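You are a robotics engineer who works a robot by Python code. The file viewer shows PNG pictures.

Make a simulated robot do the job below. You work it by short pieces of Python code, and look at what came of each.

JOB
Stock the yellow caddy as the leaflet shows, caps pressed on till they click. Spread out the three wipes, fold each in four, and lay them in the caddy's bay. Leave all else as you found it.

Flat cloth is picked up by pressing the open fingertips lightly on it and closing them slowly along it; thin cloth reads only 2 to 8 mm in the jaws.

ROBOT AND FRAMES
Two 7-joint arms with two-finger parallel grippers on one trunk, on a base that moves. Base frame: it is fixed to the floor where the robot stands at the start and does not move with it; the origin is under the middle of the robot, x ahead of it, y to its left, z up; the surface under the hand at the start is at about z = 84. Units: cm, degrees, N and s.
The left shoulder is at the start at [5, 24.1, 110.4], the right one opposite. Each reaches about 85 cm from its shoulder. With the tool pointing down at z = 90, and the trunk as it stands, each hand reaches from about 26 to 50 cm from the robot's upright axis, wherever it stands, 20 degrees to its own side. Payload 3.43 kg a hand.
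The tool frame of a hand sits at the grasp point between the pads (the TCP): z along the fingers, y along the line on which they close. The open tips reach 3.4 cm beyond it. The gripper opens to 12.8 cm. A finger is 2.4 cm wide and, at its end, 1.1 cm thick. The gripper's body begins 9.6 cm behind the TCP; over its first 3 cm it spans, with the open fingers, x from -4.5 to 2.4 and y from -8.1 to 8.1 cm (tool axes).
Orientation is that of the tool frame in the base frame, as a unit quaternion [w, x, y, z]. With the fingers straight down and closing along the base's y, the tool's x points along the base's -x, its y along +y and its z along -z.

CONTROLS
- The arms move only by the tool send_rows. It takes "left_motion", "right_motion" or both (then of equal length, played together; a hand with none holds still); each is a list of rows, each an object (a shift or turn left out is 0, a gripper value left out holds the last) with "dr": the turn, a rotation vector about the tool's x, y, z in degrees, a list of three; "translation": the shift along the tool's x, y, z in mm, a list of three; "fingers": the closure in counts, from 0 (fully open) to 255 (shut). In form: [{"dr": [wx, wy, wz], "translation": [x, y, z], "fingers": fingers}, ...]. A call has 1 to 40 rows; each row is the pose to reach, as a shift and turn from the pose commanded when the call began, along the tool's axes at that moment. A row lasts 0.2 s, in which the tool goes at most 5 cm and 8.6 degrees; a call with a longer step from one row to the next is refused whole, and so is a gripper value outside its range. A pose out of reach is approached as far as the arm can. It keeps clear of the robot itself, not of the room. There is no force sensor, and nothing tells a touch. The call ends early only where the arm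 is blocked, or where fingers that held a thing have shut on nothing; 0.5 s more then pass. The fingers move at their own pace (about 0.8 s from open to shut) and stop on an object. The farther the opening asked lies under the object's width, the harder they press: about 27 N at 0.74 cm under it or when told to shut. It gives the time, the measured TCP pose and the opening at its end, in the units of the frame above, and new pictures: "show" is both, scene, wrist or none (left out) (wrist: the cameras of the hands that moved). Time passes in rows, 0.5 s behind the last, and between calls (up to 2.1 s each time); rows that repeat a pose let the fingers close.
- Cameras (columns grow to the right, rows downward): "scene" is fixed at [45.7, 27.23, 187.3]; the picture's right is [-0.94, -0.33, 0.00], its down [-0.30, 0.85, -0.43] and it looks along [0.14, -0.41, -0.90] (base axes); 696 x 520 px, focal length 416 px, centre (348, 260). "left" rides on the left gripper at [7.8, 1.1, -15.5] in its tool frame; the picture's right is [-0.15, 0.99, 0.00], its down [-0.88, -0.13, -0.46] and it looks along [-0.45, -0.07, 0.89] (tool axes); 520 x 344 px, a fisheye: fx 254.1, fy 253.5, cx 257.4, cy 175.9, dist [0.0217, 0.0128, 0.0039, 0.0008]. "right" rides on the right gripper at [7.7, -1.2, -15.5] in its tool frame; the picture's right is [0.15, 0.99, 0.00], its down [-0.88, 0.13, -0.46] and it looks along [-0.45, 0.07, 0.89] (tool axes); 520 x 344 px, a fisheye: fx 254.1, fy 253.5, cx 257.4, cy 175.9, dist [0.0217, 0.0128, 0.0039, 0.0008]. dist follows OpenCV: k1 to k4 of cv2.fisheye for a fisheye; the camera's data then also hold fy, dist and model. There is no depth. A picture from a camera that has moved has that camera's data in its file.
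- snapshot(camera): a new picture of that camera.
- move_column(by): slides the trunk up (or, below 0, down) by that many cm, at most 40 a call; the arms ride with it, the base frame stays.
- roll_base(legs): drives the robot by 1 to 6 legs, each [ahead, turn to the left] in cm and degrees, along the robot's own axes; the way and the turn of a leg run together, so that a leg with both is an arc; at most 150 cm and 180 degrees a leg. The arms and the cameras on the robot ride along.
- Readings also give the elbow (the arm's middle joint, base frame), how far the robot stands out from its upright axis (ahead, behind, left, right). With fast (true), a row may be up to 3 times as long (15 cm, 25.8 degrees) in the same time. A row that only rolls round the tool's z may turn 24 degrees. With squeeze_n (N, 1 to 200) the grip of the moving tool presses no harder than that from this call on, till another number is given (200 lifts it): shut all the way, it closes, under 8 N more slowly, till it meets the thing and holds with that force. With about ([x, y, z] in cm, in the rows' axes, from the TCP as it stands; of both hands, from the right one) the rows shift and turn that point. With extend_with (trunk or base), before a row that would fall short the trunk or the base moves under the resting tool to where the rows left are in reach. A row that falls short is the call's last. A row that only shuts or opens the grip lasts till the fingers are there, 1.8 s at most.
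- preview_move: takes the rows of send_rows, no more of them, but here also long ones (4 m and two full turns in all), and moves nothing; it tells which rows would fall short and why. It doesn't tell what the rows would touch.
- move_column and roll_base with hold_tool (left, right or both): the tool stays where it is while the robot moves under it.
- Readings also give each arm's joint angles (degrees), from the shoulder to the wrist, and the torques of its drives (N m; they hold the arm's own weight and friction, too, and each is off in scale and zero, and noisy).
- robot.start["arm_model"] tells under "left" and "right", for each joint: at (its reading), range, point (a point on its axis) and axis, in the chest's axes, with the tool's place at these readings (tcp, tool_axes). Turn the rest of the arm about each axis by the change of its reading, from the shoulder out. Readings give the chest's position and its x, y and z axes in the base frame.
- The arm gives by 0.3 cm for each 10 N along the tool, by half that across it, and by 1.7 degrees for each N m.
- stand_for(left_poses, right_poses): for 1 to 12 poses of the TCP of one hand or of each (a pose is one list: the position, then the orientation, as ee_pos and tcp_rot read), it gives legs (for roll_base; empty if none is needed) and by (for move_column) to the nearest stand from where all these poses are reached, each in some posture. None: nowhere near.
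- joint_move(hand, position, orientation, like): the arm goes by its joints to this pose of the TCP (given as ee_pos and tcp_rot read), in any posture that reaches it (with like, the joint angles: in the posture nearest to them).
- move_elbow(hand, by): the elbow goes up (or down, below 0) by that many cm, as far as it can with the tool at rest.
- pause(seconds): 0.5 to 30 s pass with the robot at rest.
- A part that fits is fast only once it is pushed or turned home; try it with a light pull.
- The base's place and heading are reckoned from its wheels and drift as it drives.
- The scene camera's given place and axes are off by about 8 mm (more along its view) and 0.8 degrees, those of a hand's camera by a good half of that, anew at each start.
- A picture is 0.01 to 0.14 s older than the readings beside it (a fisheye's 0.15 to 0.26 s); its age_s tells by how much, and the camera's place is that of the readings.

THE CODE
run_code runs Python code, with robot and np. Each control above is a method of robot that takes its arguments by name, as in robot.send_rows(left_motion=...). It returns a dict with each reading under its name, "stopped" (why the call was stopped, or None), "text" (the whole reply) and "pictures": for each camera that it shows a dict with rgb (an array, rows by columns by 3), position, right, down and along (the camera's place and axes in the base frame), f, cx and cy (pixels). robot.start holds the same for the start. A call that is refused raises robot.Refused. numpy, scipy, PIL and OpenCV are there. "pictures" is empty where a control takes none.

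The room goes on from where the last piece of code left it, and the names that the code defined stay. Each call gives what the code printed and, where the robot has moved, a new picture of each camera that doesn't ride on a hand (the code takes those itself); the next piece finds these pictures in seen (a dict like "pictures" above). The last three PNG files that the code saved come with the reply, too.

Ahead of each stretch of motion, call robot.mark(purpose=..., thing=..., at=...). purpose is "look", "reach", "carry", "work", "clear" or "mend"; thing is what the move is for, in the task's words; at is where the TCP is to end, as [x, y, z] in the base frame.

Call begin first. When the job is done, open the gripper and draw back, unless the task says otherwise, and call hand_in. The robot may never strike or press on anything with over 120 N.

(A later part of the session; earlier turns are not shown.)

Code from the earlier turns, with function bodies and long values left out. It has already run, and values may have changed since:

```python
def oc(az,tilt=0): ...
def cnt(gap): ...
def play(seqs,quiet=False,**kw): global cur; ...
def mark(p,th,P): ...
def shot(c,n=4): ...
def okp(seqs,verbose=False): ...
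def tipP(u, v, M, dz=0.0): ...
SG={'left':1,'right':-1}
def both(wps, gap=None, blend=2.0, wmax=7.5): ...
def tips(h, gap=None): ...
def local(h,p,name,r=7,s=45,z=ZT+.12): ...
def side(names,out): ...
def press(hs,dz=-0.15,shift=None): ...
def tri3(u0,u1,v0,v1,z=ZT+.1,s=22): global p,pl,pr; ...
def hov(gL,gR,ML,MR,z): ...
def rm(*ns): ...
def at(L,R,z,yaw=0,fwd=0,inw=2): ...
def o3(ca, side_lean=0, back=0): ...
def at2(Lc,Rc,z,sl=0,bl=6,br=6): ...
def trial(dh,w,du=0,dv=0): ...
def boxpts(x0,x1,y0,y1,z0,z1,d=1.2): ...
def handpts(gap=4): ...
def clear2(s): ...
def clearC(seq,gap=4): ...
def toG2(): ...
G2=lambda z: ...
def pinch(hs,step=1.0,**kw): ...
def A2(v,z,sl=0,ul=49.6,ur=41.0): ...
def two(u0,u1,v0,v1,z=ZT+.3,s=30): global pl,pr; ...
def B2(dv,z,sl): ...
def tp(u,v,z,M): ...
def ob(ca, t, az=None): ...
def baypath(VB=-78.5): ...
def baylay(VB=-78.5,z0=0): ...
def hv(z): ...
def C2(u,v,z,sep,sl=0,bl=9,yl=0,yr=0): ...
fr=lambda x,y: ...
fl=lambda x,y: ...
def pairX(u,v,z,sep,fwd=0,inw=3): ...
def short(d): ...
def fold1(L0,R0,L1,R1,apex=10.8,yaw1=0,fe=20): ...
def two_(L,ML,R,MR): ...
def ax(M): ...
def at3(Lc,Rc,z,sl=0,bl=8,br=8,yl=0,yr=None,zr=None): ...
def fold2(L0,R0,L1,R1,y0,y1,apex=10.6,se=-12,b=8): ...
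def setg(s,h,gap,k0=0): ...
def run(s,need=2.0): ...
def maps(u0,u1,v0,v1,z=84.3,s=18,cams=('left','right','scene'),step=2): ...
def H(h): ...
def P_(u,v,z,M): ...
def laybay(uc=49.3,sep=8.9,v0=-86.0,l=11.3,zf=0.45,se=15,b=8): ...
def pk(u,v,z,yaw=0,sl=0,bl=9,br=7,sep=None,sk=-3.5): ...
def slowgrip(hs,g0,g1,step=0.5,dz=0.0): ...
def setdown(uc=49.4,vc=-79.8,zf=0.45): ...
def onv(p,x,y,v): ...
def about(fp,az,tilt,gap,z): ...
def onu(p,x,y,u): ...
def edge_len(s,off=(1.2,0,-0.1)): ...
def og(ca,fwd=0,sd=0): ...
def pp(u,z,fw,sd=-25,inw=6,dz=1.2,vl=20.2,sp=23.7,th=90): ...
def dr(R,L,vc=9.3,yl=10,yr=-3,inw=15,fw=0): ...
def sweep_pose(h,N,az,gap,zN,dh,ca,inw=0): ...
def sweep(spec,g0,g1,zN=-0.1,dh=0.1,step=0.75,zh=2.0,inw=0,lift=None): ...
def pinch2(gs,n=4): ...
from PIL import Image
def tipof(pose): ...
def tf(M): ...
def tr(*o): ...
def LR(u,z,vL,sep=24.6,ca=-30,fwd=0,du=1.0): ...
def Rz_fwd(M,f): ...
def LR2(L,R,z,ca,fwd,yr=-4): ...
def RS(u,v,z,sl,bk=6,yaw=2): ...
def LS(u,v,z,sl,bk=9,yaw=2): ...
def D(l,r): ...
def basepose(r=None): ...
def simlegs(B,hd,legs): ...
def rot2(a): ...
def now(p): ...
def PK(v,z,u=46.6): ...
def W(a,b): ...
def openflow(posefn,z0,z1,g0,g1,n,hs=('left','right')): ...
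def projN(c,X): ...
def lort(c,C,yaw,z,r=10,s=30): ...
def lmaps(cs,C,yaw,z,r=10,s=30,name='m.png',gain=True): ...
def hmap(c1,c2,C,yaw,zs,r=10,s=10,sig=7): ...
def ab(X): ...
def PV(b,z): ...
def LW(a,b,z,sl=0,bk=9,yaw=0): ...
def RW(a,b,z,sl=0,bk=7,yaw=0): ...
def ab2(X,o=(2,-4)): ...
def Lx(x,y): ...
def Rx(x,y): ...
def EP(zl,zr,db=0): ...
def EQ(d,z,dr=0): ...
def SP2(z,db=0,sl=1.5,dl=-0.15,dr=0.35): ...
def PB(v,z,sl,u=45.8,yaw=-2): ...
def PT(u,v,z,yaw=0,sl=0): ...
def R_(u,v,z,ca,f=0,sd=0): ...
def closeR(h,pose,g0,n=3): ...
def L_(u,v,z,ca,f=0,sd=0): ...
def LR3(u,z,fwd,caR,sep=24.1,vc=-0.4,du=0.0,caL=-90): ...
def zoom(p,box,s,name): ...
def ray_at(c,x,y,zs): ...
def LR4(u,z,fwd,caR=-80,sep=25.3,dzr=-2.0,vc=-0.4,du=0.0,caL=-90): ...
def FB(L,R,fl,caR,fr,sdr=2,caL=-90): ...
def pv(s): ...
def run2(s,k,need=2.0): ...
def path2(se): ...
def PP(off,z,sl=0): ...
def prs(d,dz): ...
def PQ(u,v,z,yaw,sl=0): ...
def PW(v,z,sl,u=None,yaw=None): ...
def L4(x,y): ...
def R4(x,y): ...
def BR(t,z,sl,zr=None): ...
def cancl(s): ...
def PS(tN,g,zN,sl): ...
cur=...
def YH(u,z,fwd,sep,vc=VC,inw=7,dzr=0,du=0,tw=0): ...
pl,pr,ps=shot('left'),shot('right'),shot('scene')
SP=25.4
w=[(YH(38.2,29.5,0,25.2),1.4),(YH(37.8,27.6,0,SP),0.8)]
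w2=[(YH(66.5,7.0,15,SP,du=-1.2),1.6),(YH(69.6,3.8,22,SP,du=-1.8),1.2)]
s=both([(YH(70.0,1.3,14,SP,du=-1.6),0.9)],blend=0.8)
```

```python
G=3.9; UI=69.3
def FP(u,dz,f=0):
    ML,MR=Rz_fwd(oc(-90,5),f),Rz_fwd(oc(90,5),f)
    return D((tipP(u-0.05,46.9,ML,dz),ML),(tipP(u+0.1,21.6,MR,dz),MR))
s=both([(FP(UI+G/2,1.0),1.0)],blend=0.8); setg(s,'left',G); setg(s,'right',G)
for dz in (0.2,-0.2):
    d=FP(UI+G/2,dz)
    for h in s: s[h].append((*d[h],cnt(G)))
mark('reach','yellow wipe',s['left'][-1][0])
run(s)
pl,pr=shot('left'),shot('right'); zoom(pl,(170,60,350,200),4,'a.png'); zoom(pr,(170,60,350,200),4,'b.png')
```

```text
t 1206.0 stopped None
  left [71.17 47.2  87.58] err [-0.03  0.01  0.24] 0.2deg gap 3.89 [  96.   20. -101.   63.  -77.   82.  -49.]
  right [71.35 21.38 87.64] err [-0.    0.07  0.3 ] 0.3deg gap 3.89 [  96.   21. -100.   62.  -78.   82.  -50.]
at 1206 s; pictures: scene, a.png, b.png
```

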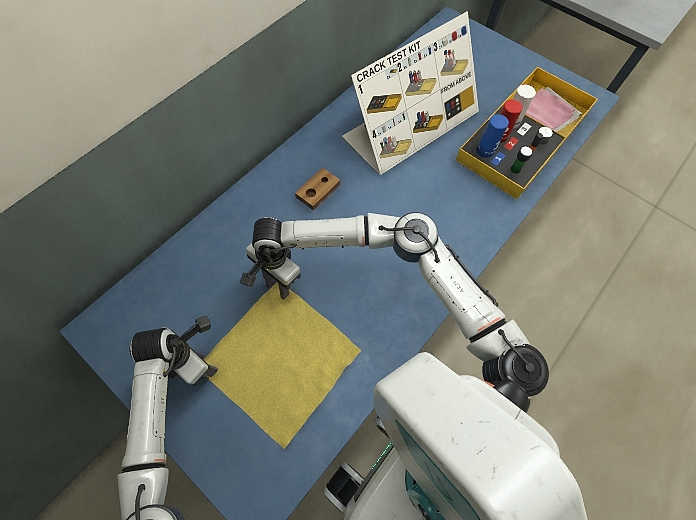

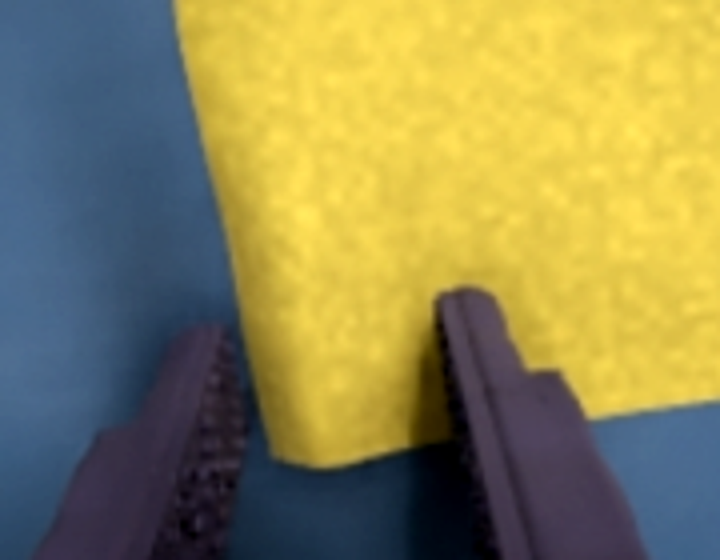

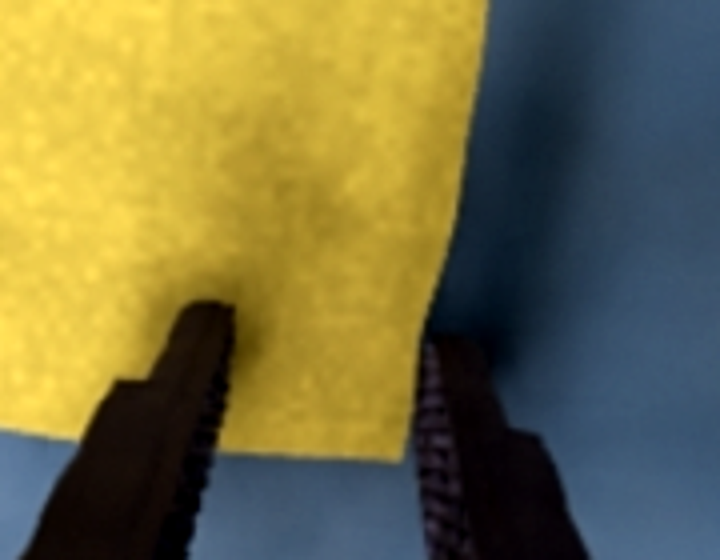

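```python
s={h:[] for h in SG}
for i,g in enumerate([3.1,2.3,1.5,0,0]):
    d=FP(UI+max(g,0.4)/2+0.01*i,-0.2)
    for h in s: s[h].append((*d[h],cnt(g) if g>0 else 255))
try: play(s)
except RuntimeError as e: print(e)
pl,pr=shot('left'),shot('right'); zoom(pl,(170,40,350,200),4,'a.png'); zoom(pr,(170,40,350,200),4,'b.png')
def YF(u,z,f,sep=25.3,du=0.1): return YH(u,z,f,sep,34.25,5,du=du)
if min(cur['left_finger_gap'],cur['right_finger_gap'])>0.14:
    w=[(YF(68.8,2.0,0),1.4),(YF(65.5,6.3,2),2.3),(YF(58.3,10.6,10),2.4),(YF(51.8,6.8,18),2.2),(YF(48.6,3.4,23),1.5)]
    mark('work','yellow wipe',w[-1][0]['left'][0])
    run(both(w))
    maps(38,66,14,54,z=84.3,s=15)
```

```text
t 1207.7 stopped None
  left [69.55 47.17 87.59] err [ 0.06 -0.03  0.25] 0.2deg gap 0.22 [  97.   23. -101.   69.  -77.   81.  -46.]
  right [69.7  21.31 87.63] err [0.06 0.   0.29] 0.4deg gap 0.22 [  96.   24. -100.   69.  -78.   82.  -46.]
   17 left hand would fall short: row 17 (row 17: joint 4 at its end (1 is at the shoulder); short by 0.3 cm and 0.0 degrees; the last pose is in reach with the trunk moved by 
NOT RUN False 7.8
at 1208 s; pictures: scene, a.png, b.png, abc.png
```

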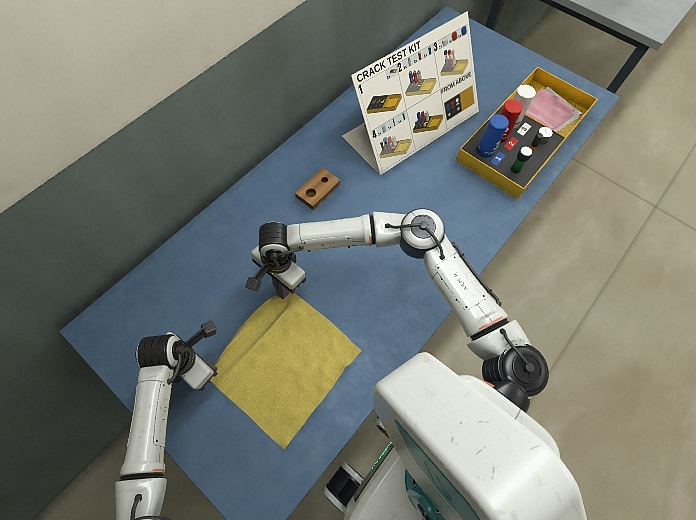

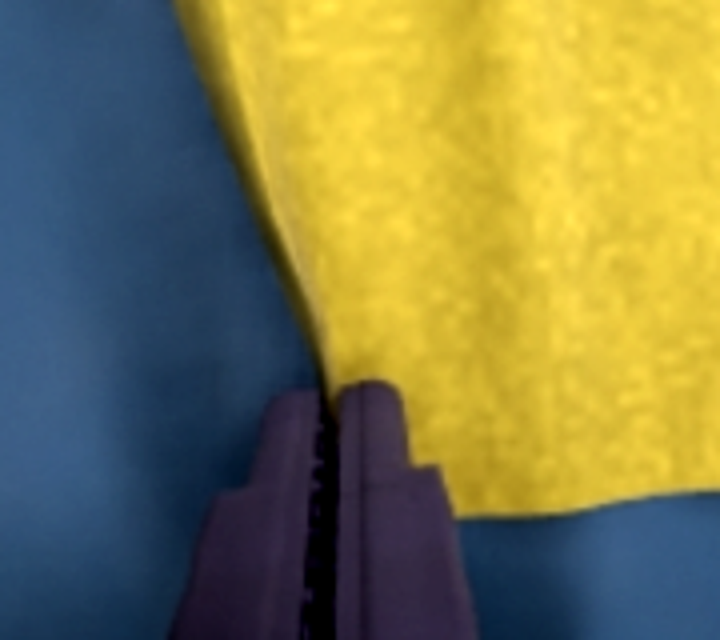

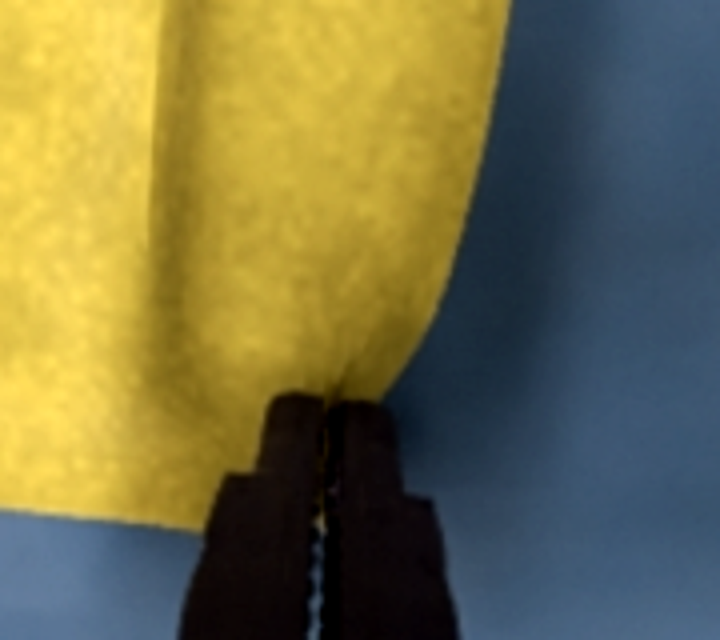

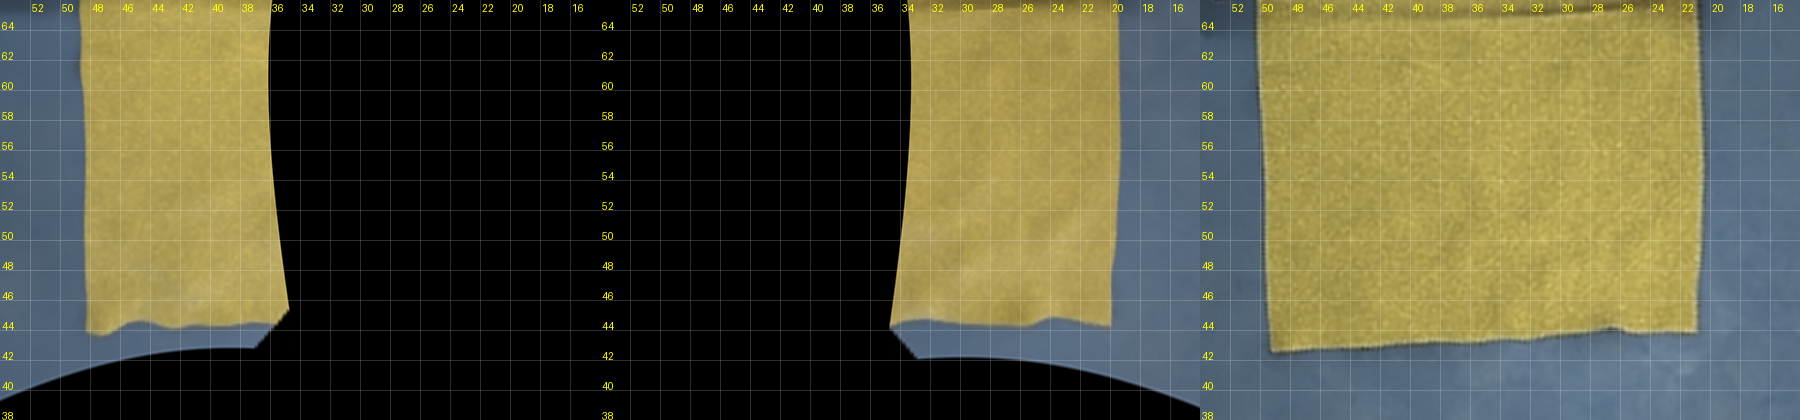

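```python
def YF(u,z,f,inw=5,sep=25.3,du=0.1): return YH(u,z,f,sep,34.25,inw,du=du)
for fe,inw in [(22,0),(20,0),(18,0),(15,0)]:
    w=[(YF(68.8,2.0,0),1.4),(YF(65.5,6.3,2),2.3),(YF(58.3,10.6,9,3),2.4),(YF(51.8,6.8,0.75*fe,1),2.2),(YF(48.6,3.4,fe-1,inw),1.5)]
    s=both(w+[(YF(47.4,1.3,fe,inw),1)]); ok=okp(s); print(fe,ok,clear2(s).min())
    if ok: break
mark('work','yellow wipe',s['left'][-1][0])
run(both(w))
maps(38,66,14,54,z=84.3,s=15)
zoom(pl,(150,0,370,180),4,'a.png'); zoom(pr,(150,0,370,180),4,'b.png')
```

```text
22 True 4.7
t 1211.4 stopped None
  left [47.37 46.9  90.59] err [-0.01 -0.   -0.03] 0.4deg gap 0.22 [ 113.   38. -106.  141. -100.   80.   14.]
  right [47.51 21.62 90.58] err [ 0.02  0.02 -0.04] 0.4deg gap 0.22 [ 111.   39. -104.  141. -101.   81.   13.]
at 1211 s; pictures: scene, abc.png, a.png, b.png
```

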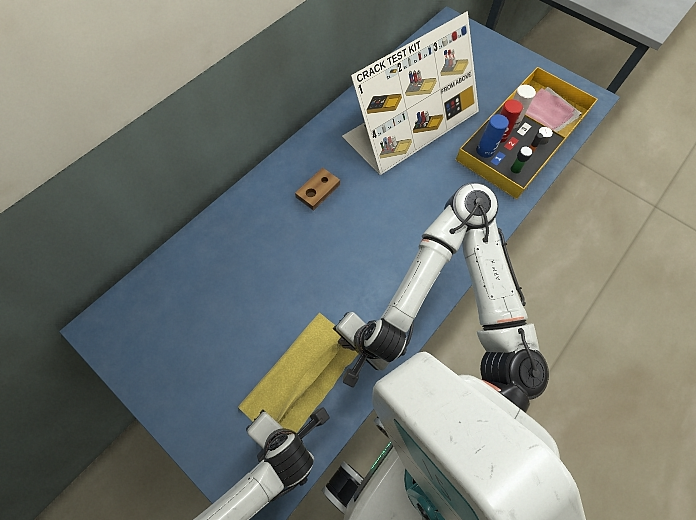

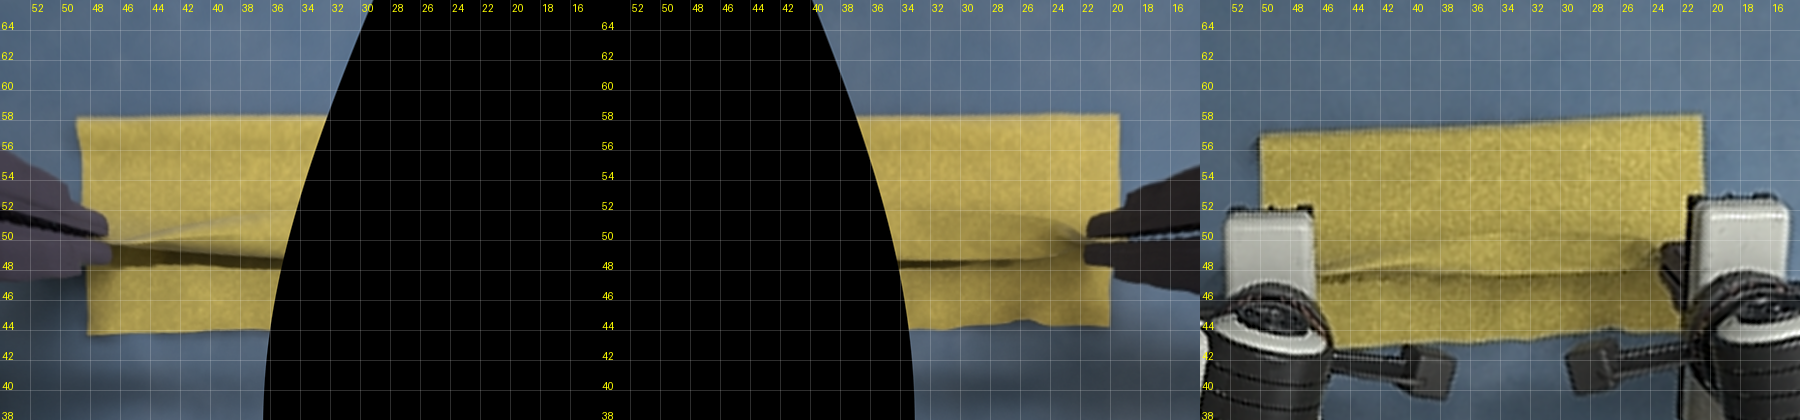

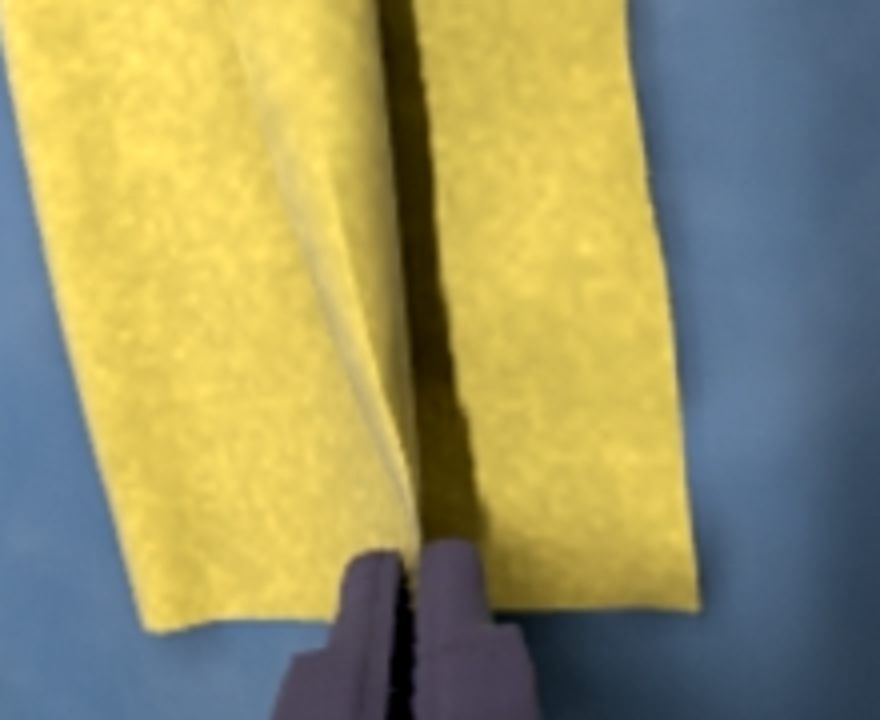

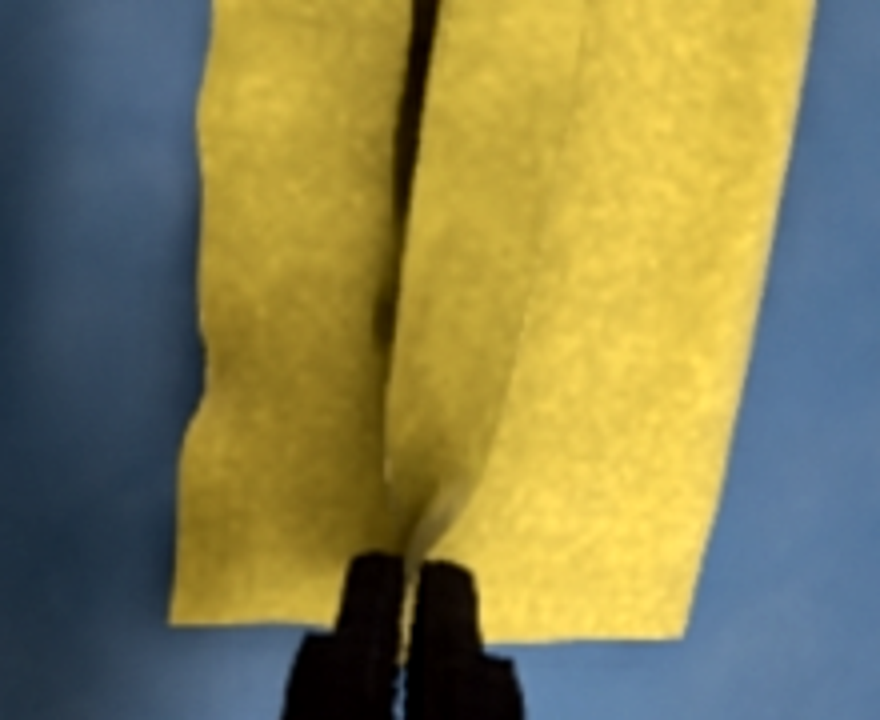

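```python
s=both([(YF(47.5,1.4,22,0),1.0)],blend=0.8)
for (g,u,z,f) in [(1.0,47.2,1.3,21),(2.0,46.6,1.3,19),(2.4,45.9,1.3,16),(2.4,45.2,1.6,13),(2.4,45.5,3.0,11),(2.4,47.5,4.3,10)]:
    d=YF(u,z,f,0)
    for h in s: s[h].append((*d[h],cnt(g)))
mark('clear','yellow wipe',s['left'][-1][0])
run(s)
maps(38,66,14,54,z=84.3,s=15)
zoom(pl,(150,0,370,180),4,'a.png'); zoom(pr,(150,0,370,180),4,'b.png')
```

```text
t 1214.0 stopped None
  left [46.87 46.89 91.71] err [-0.04 -0.01  0.01] 0.1deg gap 2.38 [ 113.   39. -102.  133.  -86.   80.    3.]
  right [47.02 21.65 91.72] err [0.01 0.05 0.02] 0.1deg gap 2.46 [ 111.   40. -101.  133.  -86.   82.    2.]
at 1214 s; pictures: scene, abc.png, a.png, b.png
```

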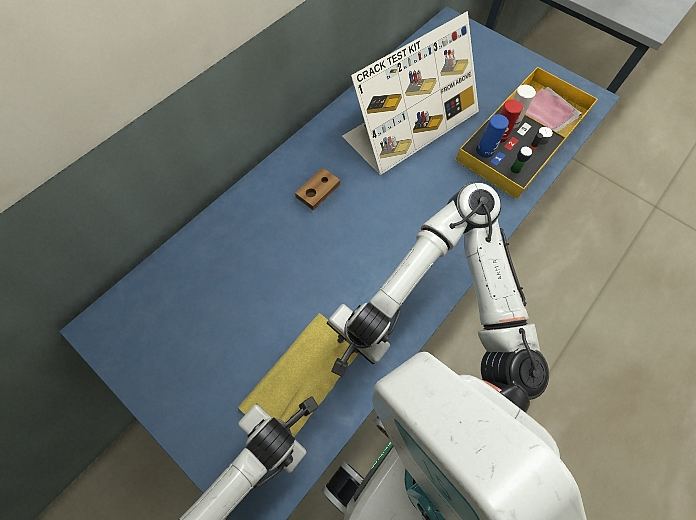

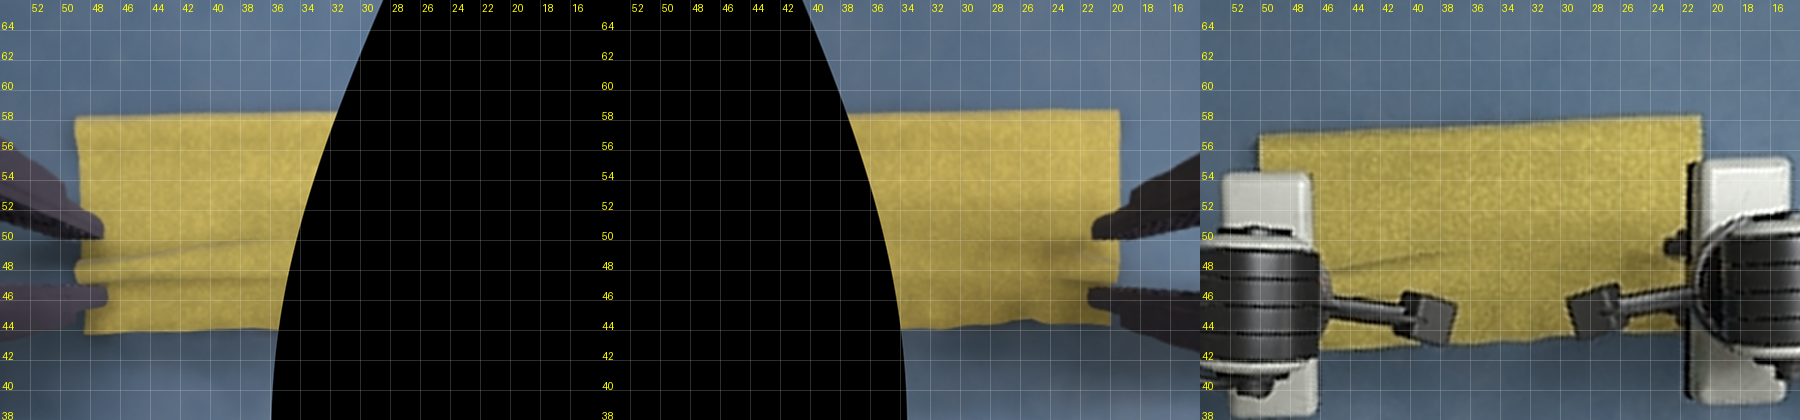

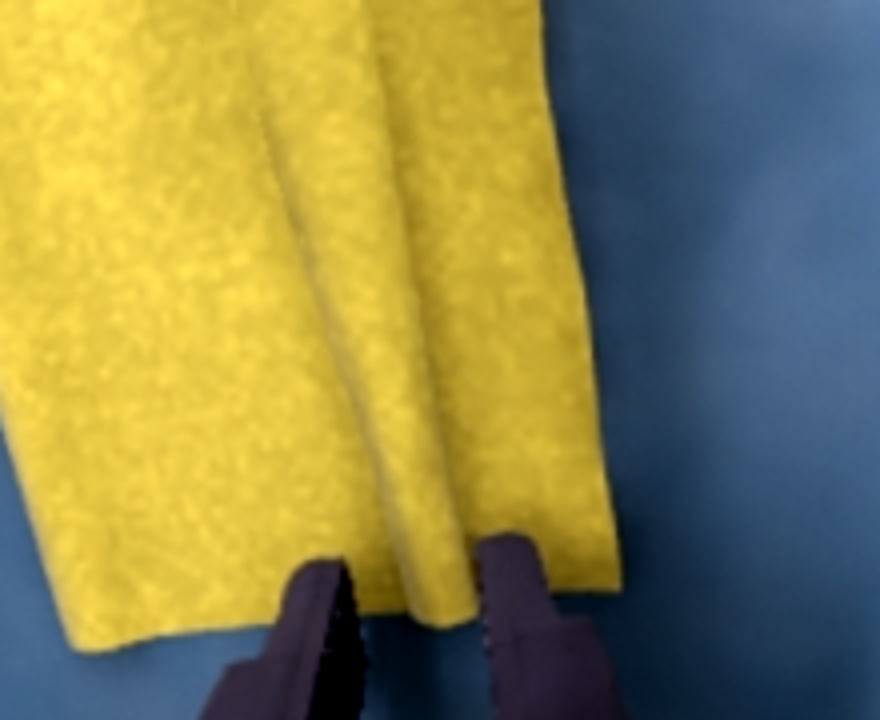

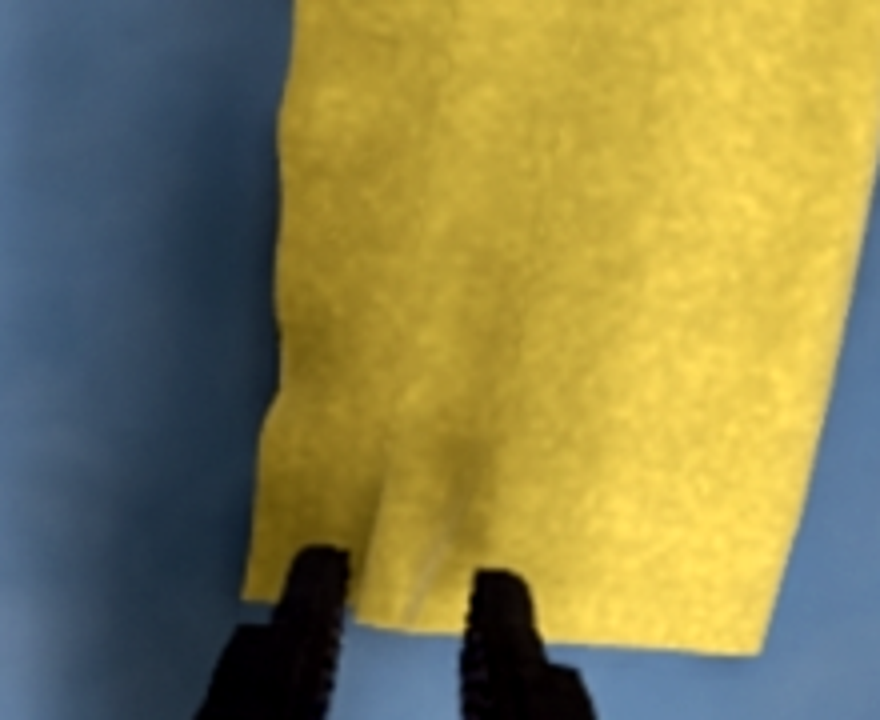

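```python
spec={'left':((53.6,45.4),180,-90),'right':((53.6,23.1),180,90)}
s=sweep(spec,0.6,8.0,zN=-0.05,dh=0.38,step=0.8,zh=2.0,inw=6)
print(len(s['left']),clear2(s).min())
mark('work','yellow wipe',s['left'][-1][0])
for h in s:
    P,M,g=s[h][-1]
    s[h]+= [(P+[0,0,1.0],M,g),(P+[0,0,3.0],M,g),(P+[0,0,5.5],M,g)]
run(s)
maps(38,66,14,54,z=84.3,s=15)
zoom(pl,(130,0,390,180),4,'a.png'); zoom(pr,(130,0,390,180),4,'b.png')
```

```text
21 4.8
t 1219.3 stopped None
  left [48.53 45.8  93.2 ] err [-0.05  0.05 -0.02] 0.4deg gap 8.04 [110.  41. -99. 120. -72.  80. -13.]
  right [48.54 22.79 93.21] err [-0.04  0.05 -0.01] 0.4deg gap 7.98 [109.  41. -98. 120. -72.  81. -12.]
at 1219 s; pictures: scene, abc.png, a.png, b.png
```

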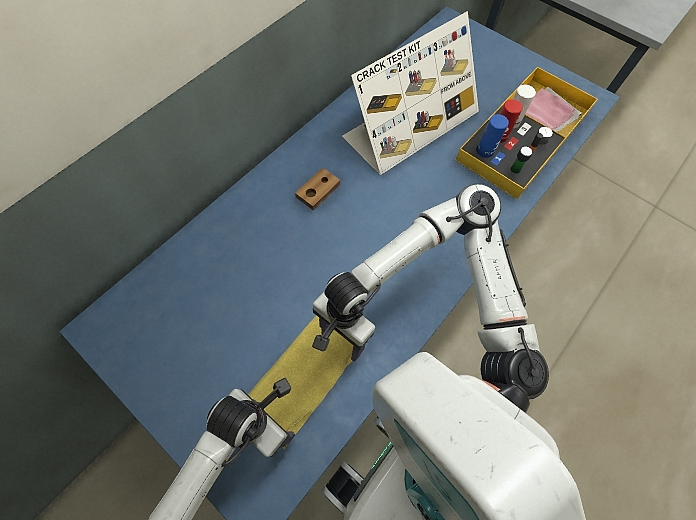

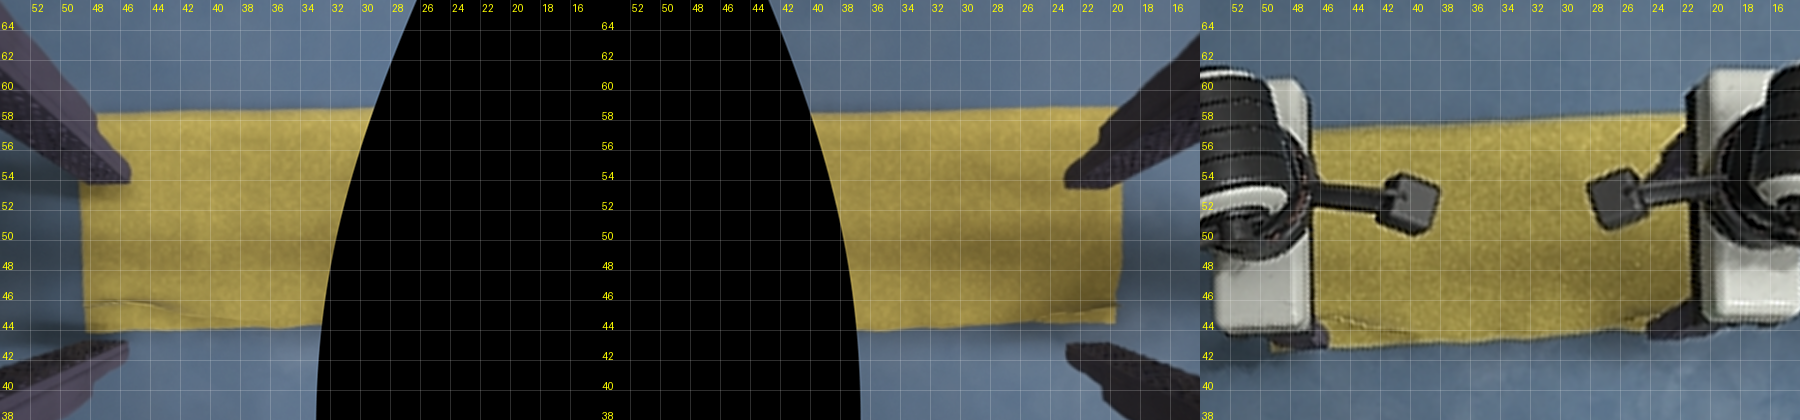

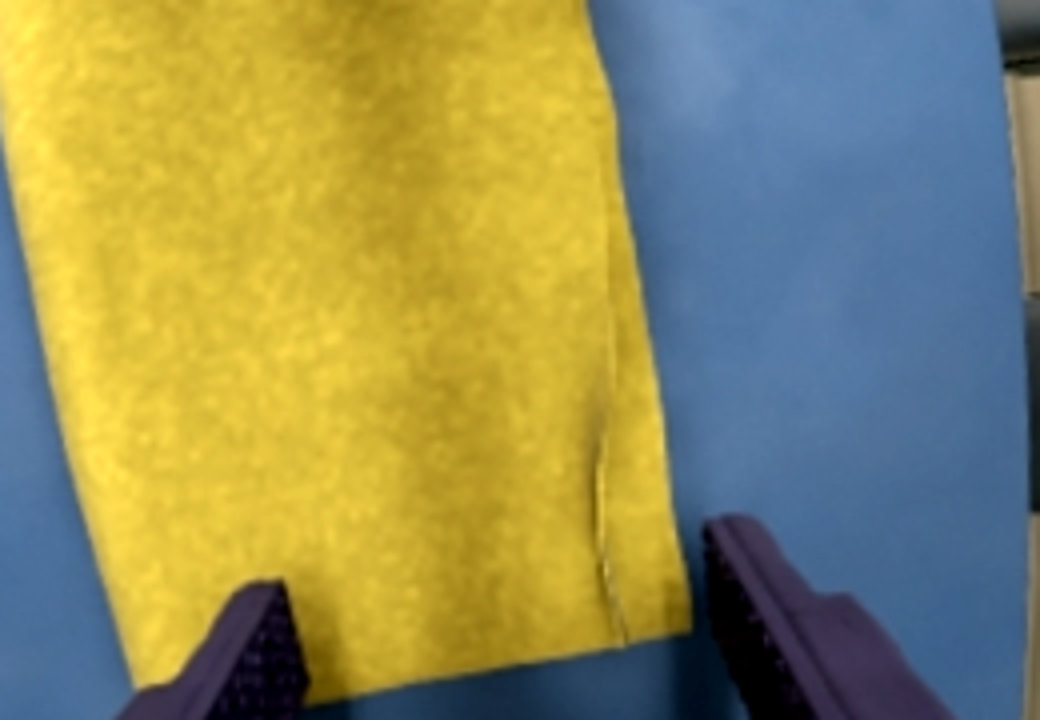

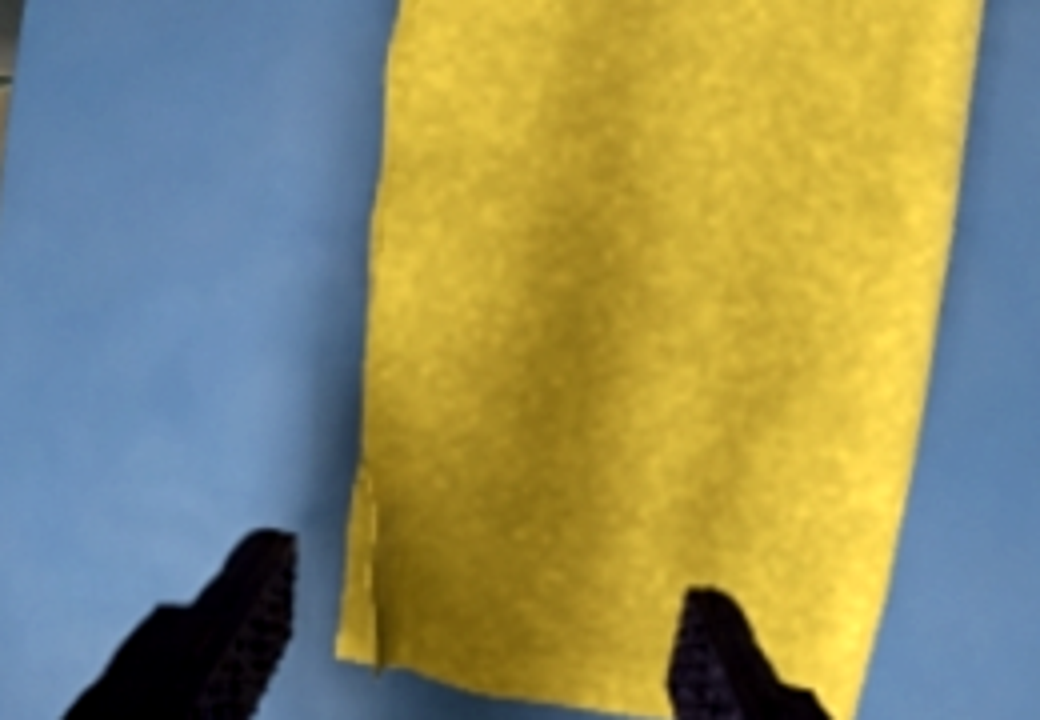

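```python
UC=51.5; G=4.2; VI=23.35
def P2(v,z,sl=0): return pk(UC,v,z,0,sl,9,8,sep=9.1,sk=0)
w=[(D(P_(53,45,6.5,o3(-45,0,2)),P_(47.2,21.5,6,o3(135,0,2))),3),
   (D(P_(57.2,39,6,o3(-3,0,9)),P_(46.6,21.3,5,o3(176,1,8))),3),
   (D(P_(57.2,26,4.5,o3(0,1,9)),P_(46.7,21.3,4.2,o3(180,2,8))),3.4),
   (P2(VI-G/2,3.0,2),2)]
s=both(w,wmax=8.2); setg(s,'left',G); setg(s,'right',G)
print(len(s['left']),clear2(s))
mark('reach','yellow wipe',w[-1][0]['left'][0])
run(s)
maps(40,64,12,52,z=84.3,s=15)
```

```text
19 [5.2 4.1 3.8 6.6 6.4 6.7 5.7 6.4 6.4 5.4 4.2 4.5 5.  5.3 5.4 5.  4.2 3.7 3.6]
t 1224.0 stopped None
  left [56.56 21.17 90.4 ] err [-0.03  0.03 -0.01] 0.2deg gap 4.23 [ 97. -18. -94.  49. -74.  95.  67.]
  right [46.46 21.2  90.38] err [-0.02  0.07 -0.03] 0.2deg gap 4.17 [104.  43. -96. 134. -89.  84. -89.]
at 1224 s; pictures: scene, abc.png
```

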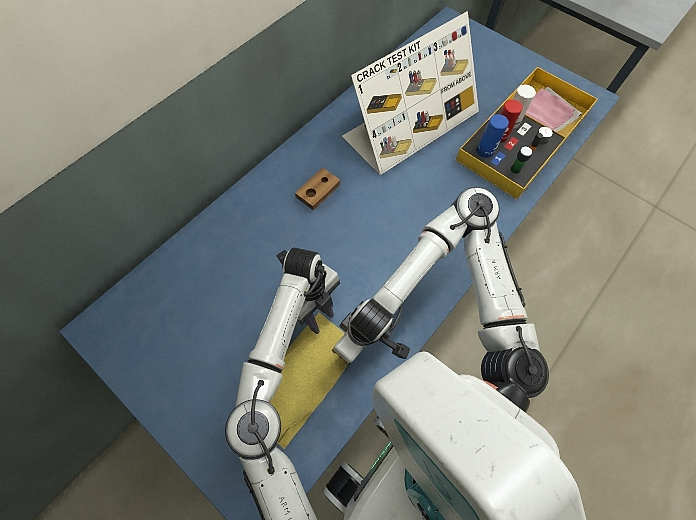

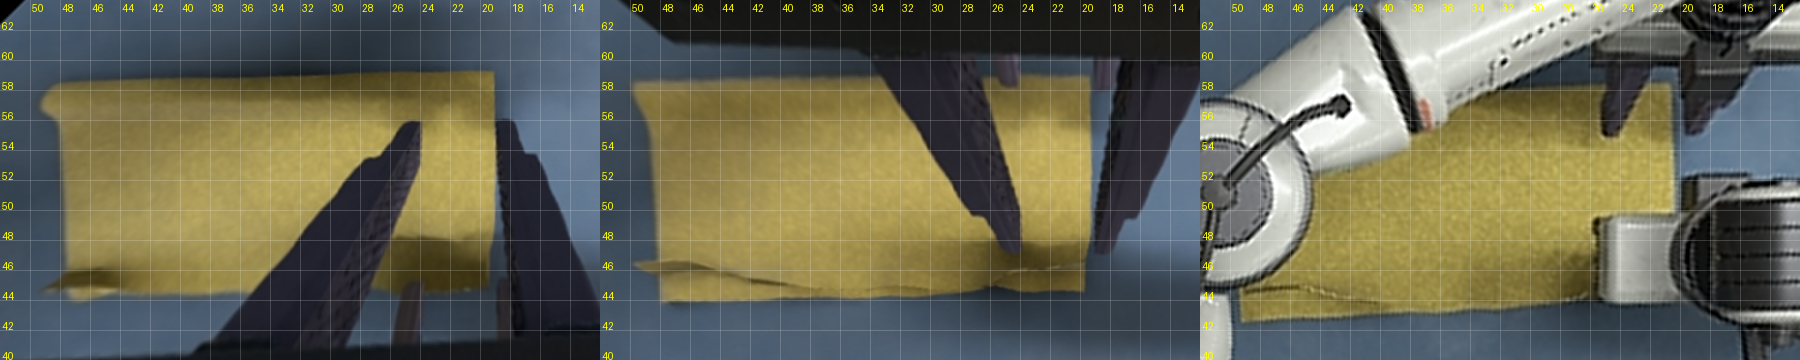

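```python
VI=23.0; UC=51.7
s=both([(P2(VI-G/2,1.1,2),1.2)],blend=0.8)
for dz in (0.3,-0.12):
    d=prs(P2(VI-G/2,0,2),dz)
    for h in s: s[h].append((*d[h],cnt(G)))
run(s)
s={h:[] for h in SG}
for i,g in enumerate([3.4,2.6,1.8,1.1,0,0]):
    d=prs(P2(VI-max(g,0.6)/2+0.01*i,0,2),-0.12)
    for h in s: s[h].append((*d[h],cnt(g) if g>0 else 255))
try: play(s)
except RuntimeError as e: print(e)
maps(40,64,12,52,z=84.3,s=15)
zoom(pl,(170,40,350,200),4,'a.png'); zoom(pr,(170,40,350,200),4,'b.png')
```

```text
5 left hand would fall short: row 1, 2, 3, 4, 5 (row 1: the arm would meet the robot's body; short by 0.6 cm and 0.0 degrees; no clear posture reaches the last pose from he
NOT RUN False 3.6
t 1225.5 stopped None
  left [56.68 22.57 87.7 ] err [-0.1  -0.06  0.23] 0.4deg gap 0.0 [ 94. -15. -96.  53. -75.  92.  68.]
  right [46.75 22.69 87.7 ] err [0.07 0.05 0.24] 0.3deg gap 0.25 [ 101.   40. -100.  133.  -94.   81.  -87.]
at 1226 s; pictures: scene, abc.png, a.png, b.png
```

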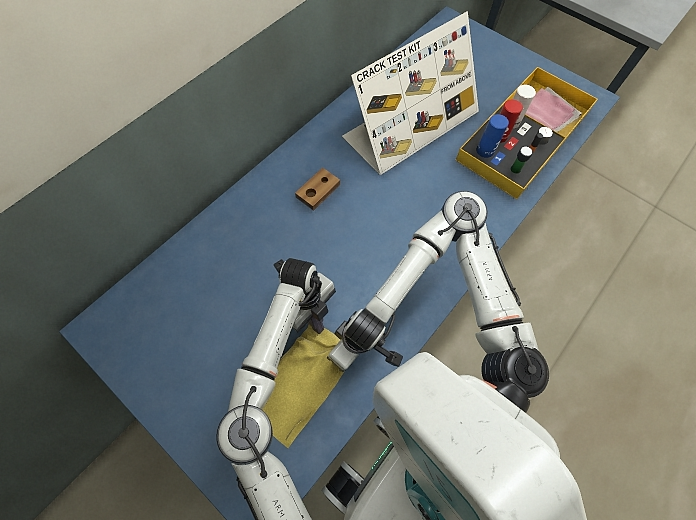

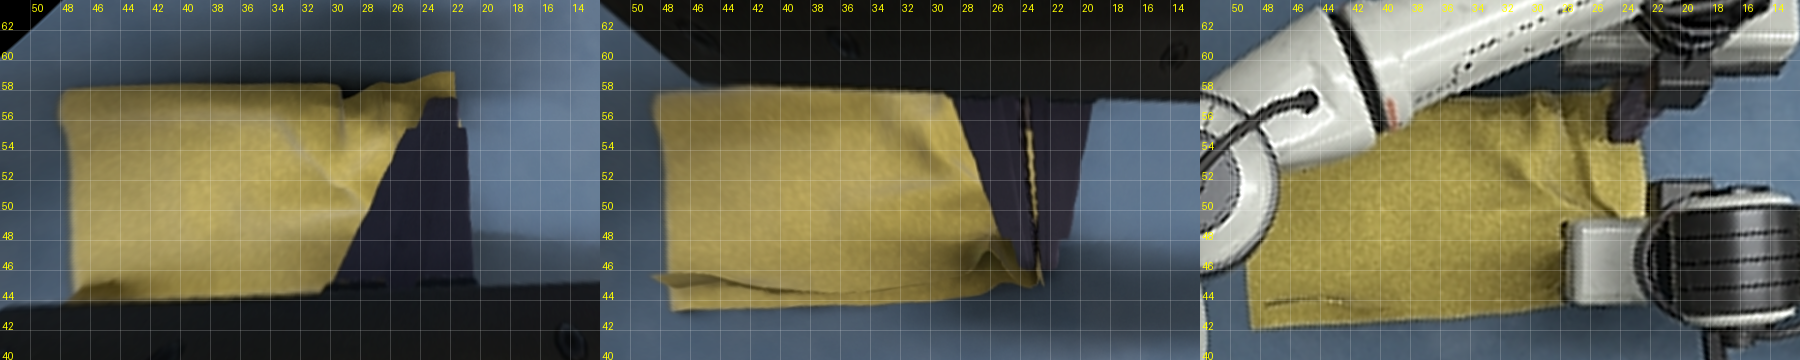

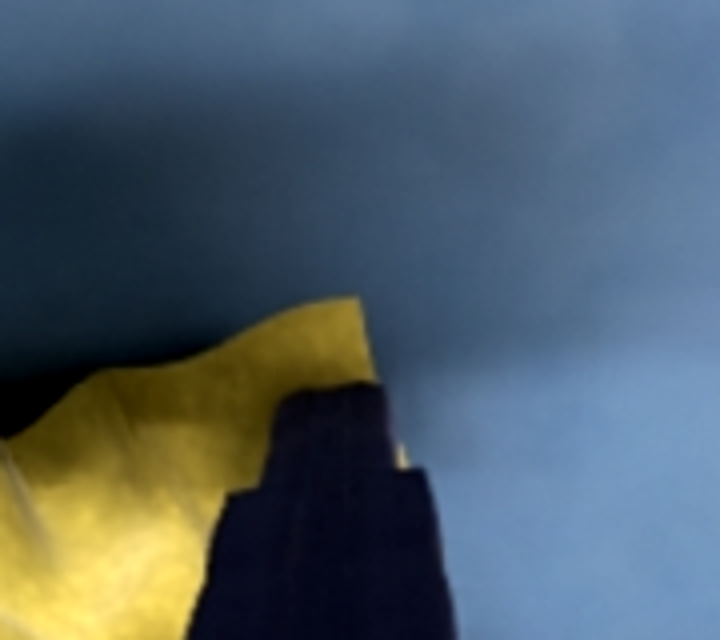

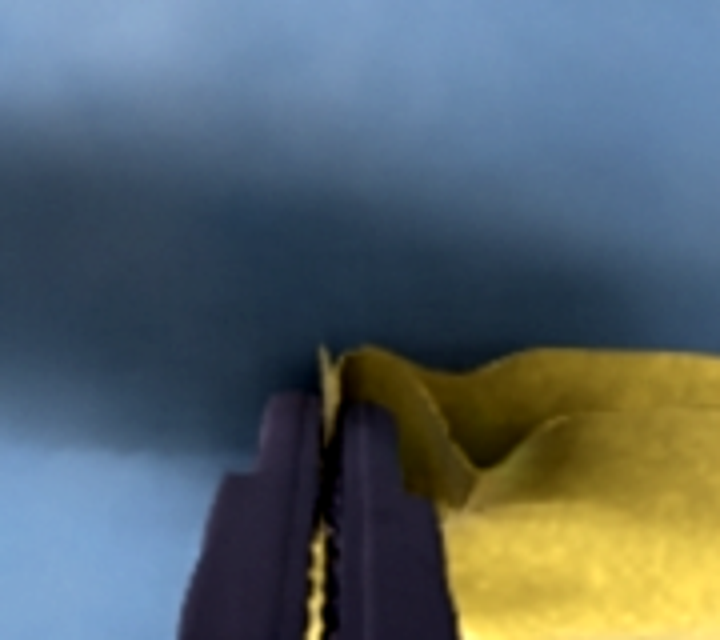

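```python
s={h:[] for h in SG}
def addrow(s,d,g):
    for h in s: s[h].append((d[h][0],d[h][1],(255 if (g[h] if isinstance(g,dict) else g)==0 else cnt(g[h] if isinstance(g,dict) else g))))
for v,sl in [(22.2,1),(21.5,0),(20.8,-1),(20.1,-2),(20.0,-2)]:
    addrow(s,prs(P2(v,0,sl),{'left':0.0,'right':0.25}),0)
for v,z,g in [(20.0,0.9,1.2),(20.1,1.2,2.6),(20.5,2.0,4.2),(21.0,3.2,4.2)]:
    addrow(s,P2(v,z,-2),g)
mark('mend','yellow wipe',s['left'][-1][0])
if run(s):
    maps(40,64,12,52,z=84.3,s=15)
    zoom(pl,(130,40,350,200),4,'a.png'); zoom(pr,(170,40,390,200),4,'b.png')
```

```text
t 1227.8 stopped None
  left [56.74 21.17 90.63] err [-0.04  0.05  0.02] 0.2deg gap 4.17 [ 96. -14. -92.  54. -74.  92.  68.]
  right [46.62 21.13 90.63] err [-0.06  0.01  0.02] 0.5deg gap 4.23 [105.  40. -97. 133. -88.  86. -88.]
at 1228 s; pictures: scene, abc.png, a.png, b.png
```

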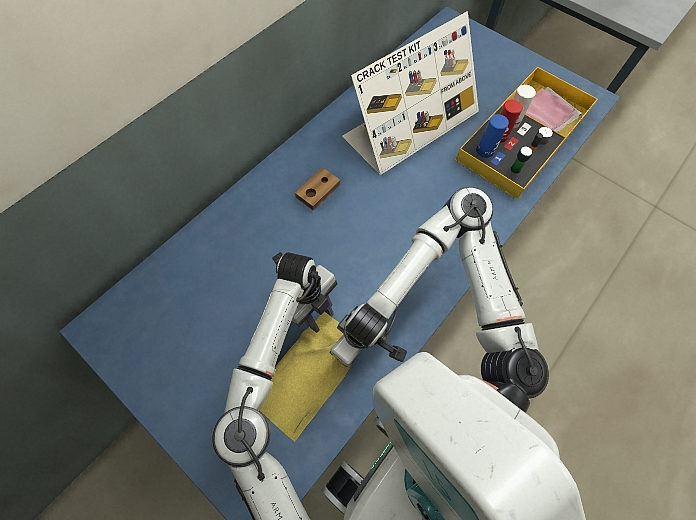

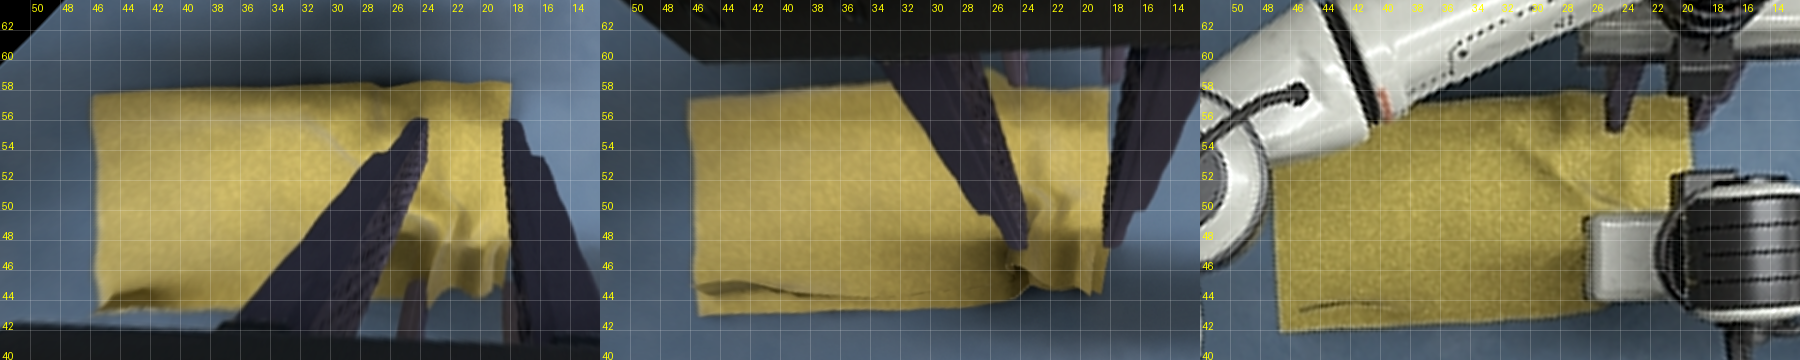

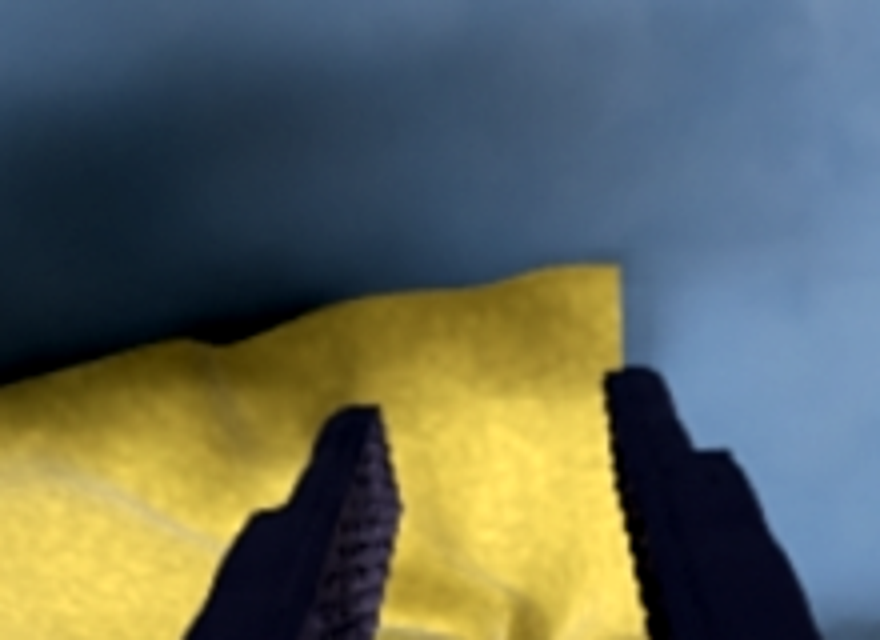

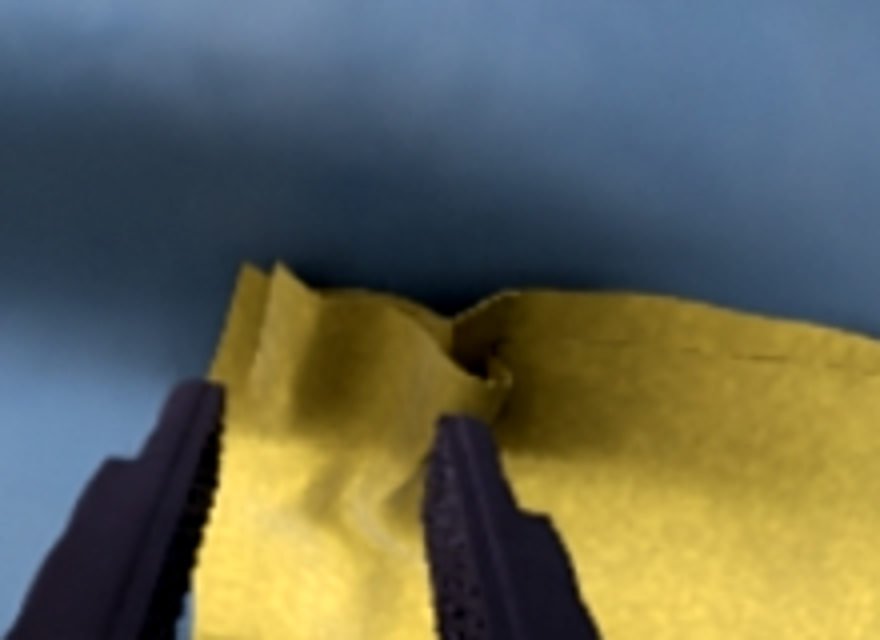

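```python
for bl,br,v,sl in [(9,8,18.7,0),(5,12,18.7,1),(3,14,18.7,1),(3,14,18.2,2),(1,15,18.2,2)]:
    s=both([(pk(51.4,v,0.3,0,sl,bl,br,sep=9.1,sk=0),1.5)]); print(bl,br,v,sl,okp(s),clear2(s).min())
spec={'left':((55.8,31.5),-90,0),'right':((46.4,31.5),-90,180)}
s=sweep(spec,0.8,12.2,zN=-0.05,dh=0.4,step=0.95,zh=2.2,inw=-8)
for h in s:
    P,M,g=s[h][-1]
    s[h]+= [(P+[0,0,1.0],M,g),(P+[0,0,3.0],M,g)]
print(len(s['left']),okp(s),clear2(s).min())
```

```text
5 left hand would fall short: row 3, 4, 5 (row 3: the arm would meet the robot's body; short by 0.8 cm and 0.0 degrees; no clear posture reaches the last pose from here; it
9 8 18.7 0 False 3.6
   5 left hand would fall short: row 3, 4, 5 (row 3: the arm would meet the robot's body; short by 0.5 cm and 1.0 degrees; no clear posture reaches the last pose from here; it
5 12 18.7 1 False 3.6
   5 left hand would fall short: row 4, 5 (row 4: the arm would meet the robot's body; short by 1.0 cm and 2.0 degrees; no clear posture reaches the last pose from here; it do
3 14 18.7 1 False 3.6
   5 left hand would fall short: row 3, 4, 5 (row 3: the arm would meet the robot's body; short by 1.0 cm and 2.0 degrees; no clear posture reaches the last pose from here; it
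3 14 18.2 2 False 3.6
   5 left hand would fall short: row 3, 4, 5 (row 3: the arm would meet the robot's body; short by 0.7 cm and 1.0 degrees; no clear posture reaches the last pose from here; it
1 15 18.2 2 False 3.1
27 True 3.4
at 1228 s; pictures: scene
```

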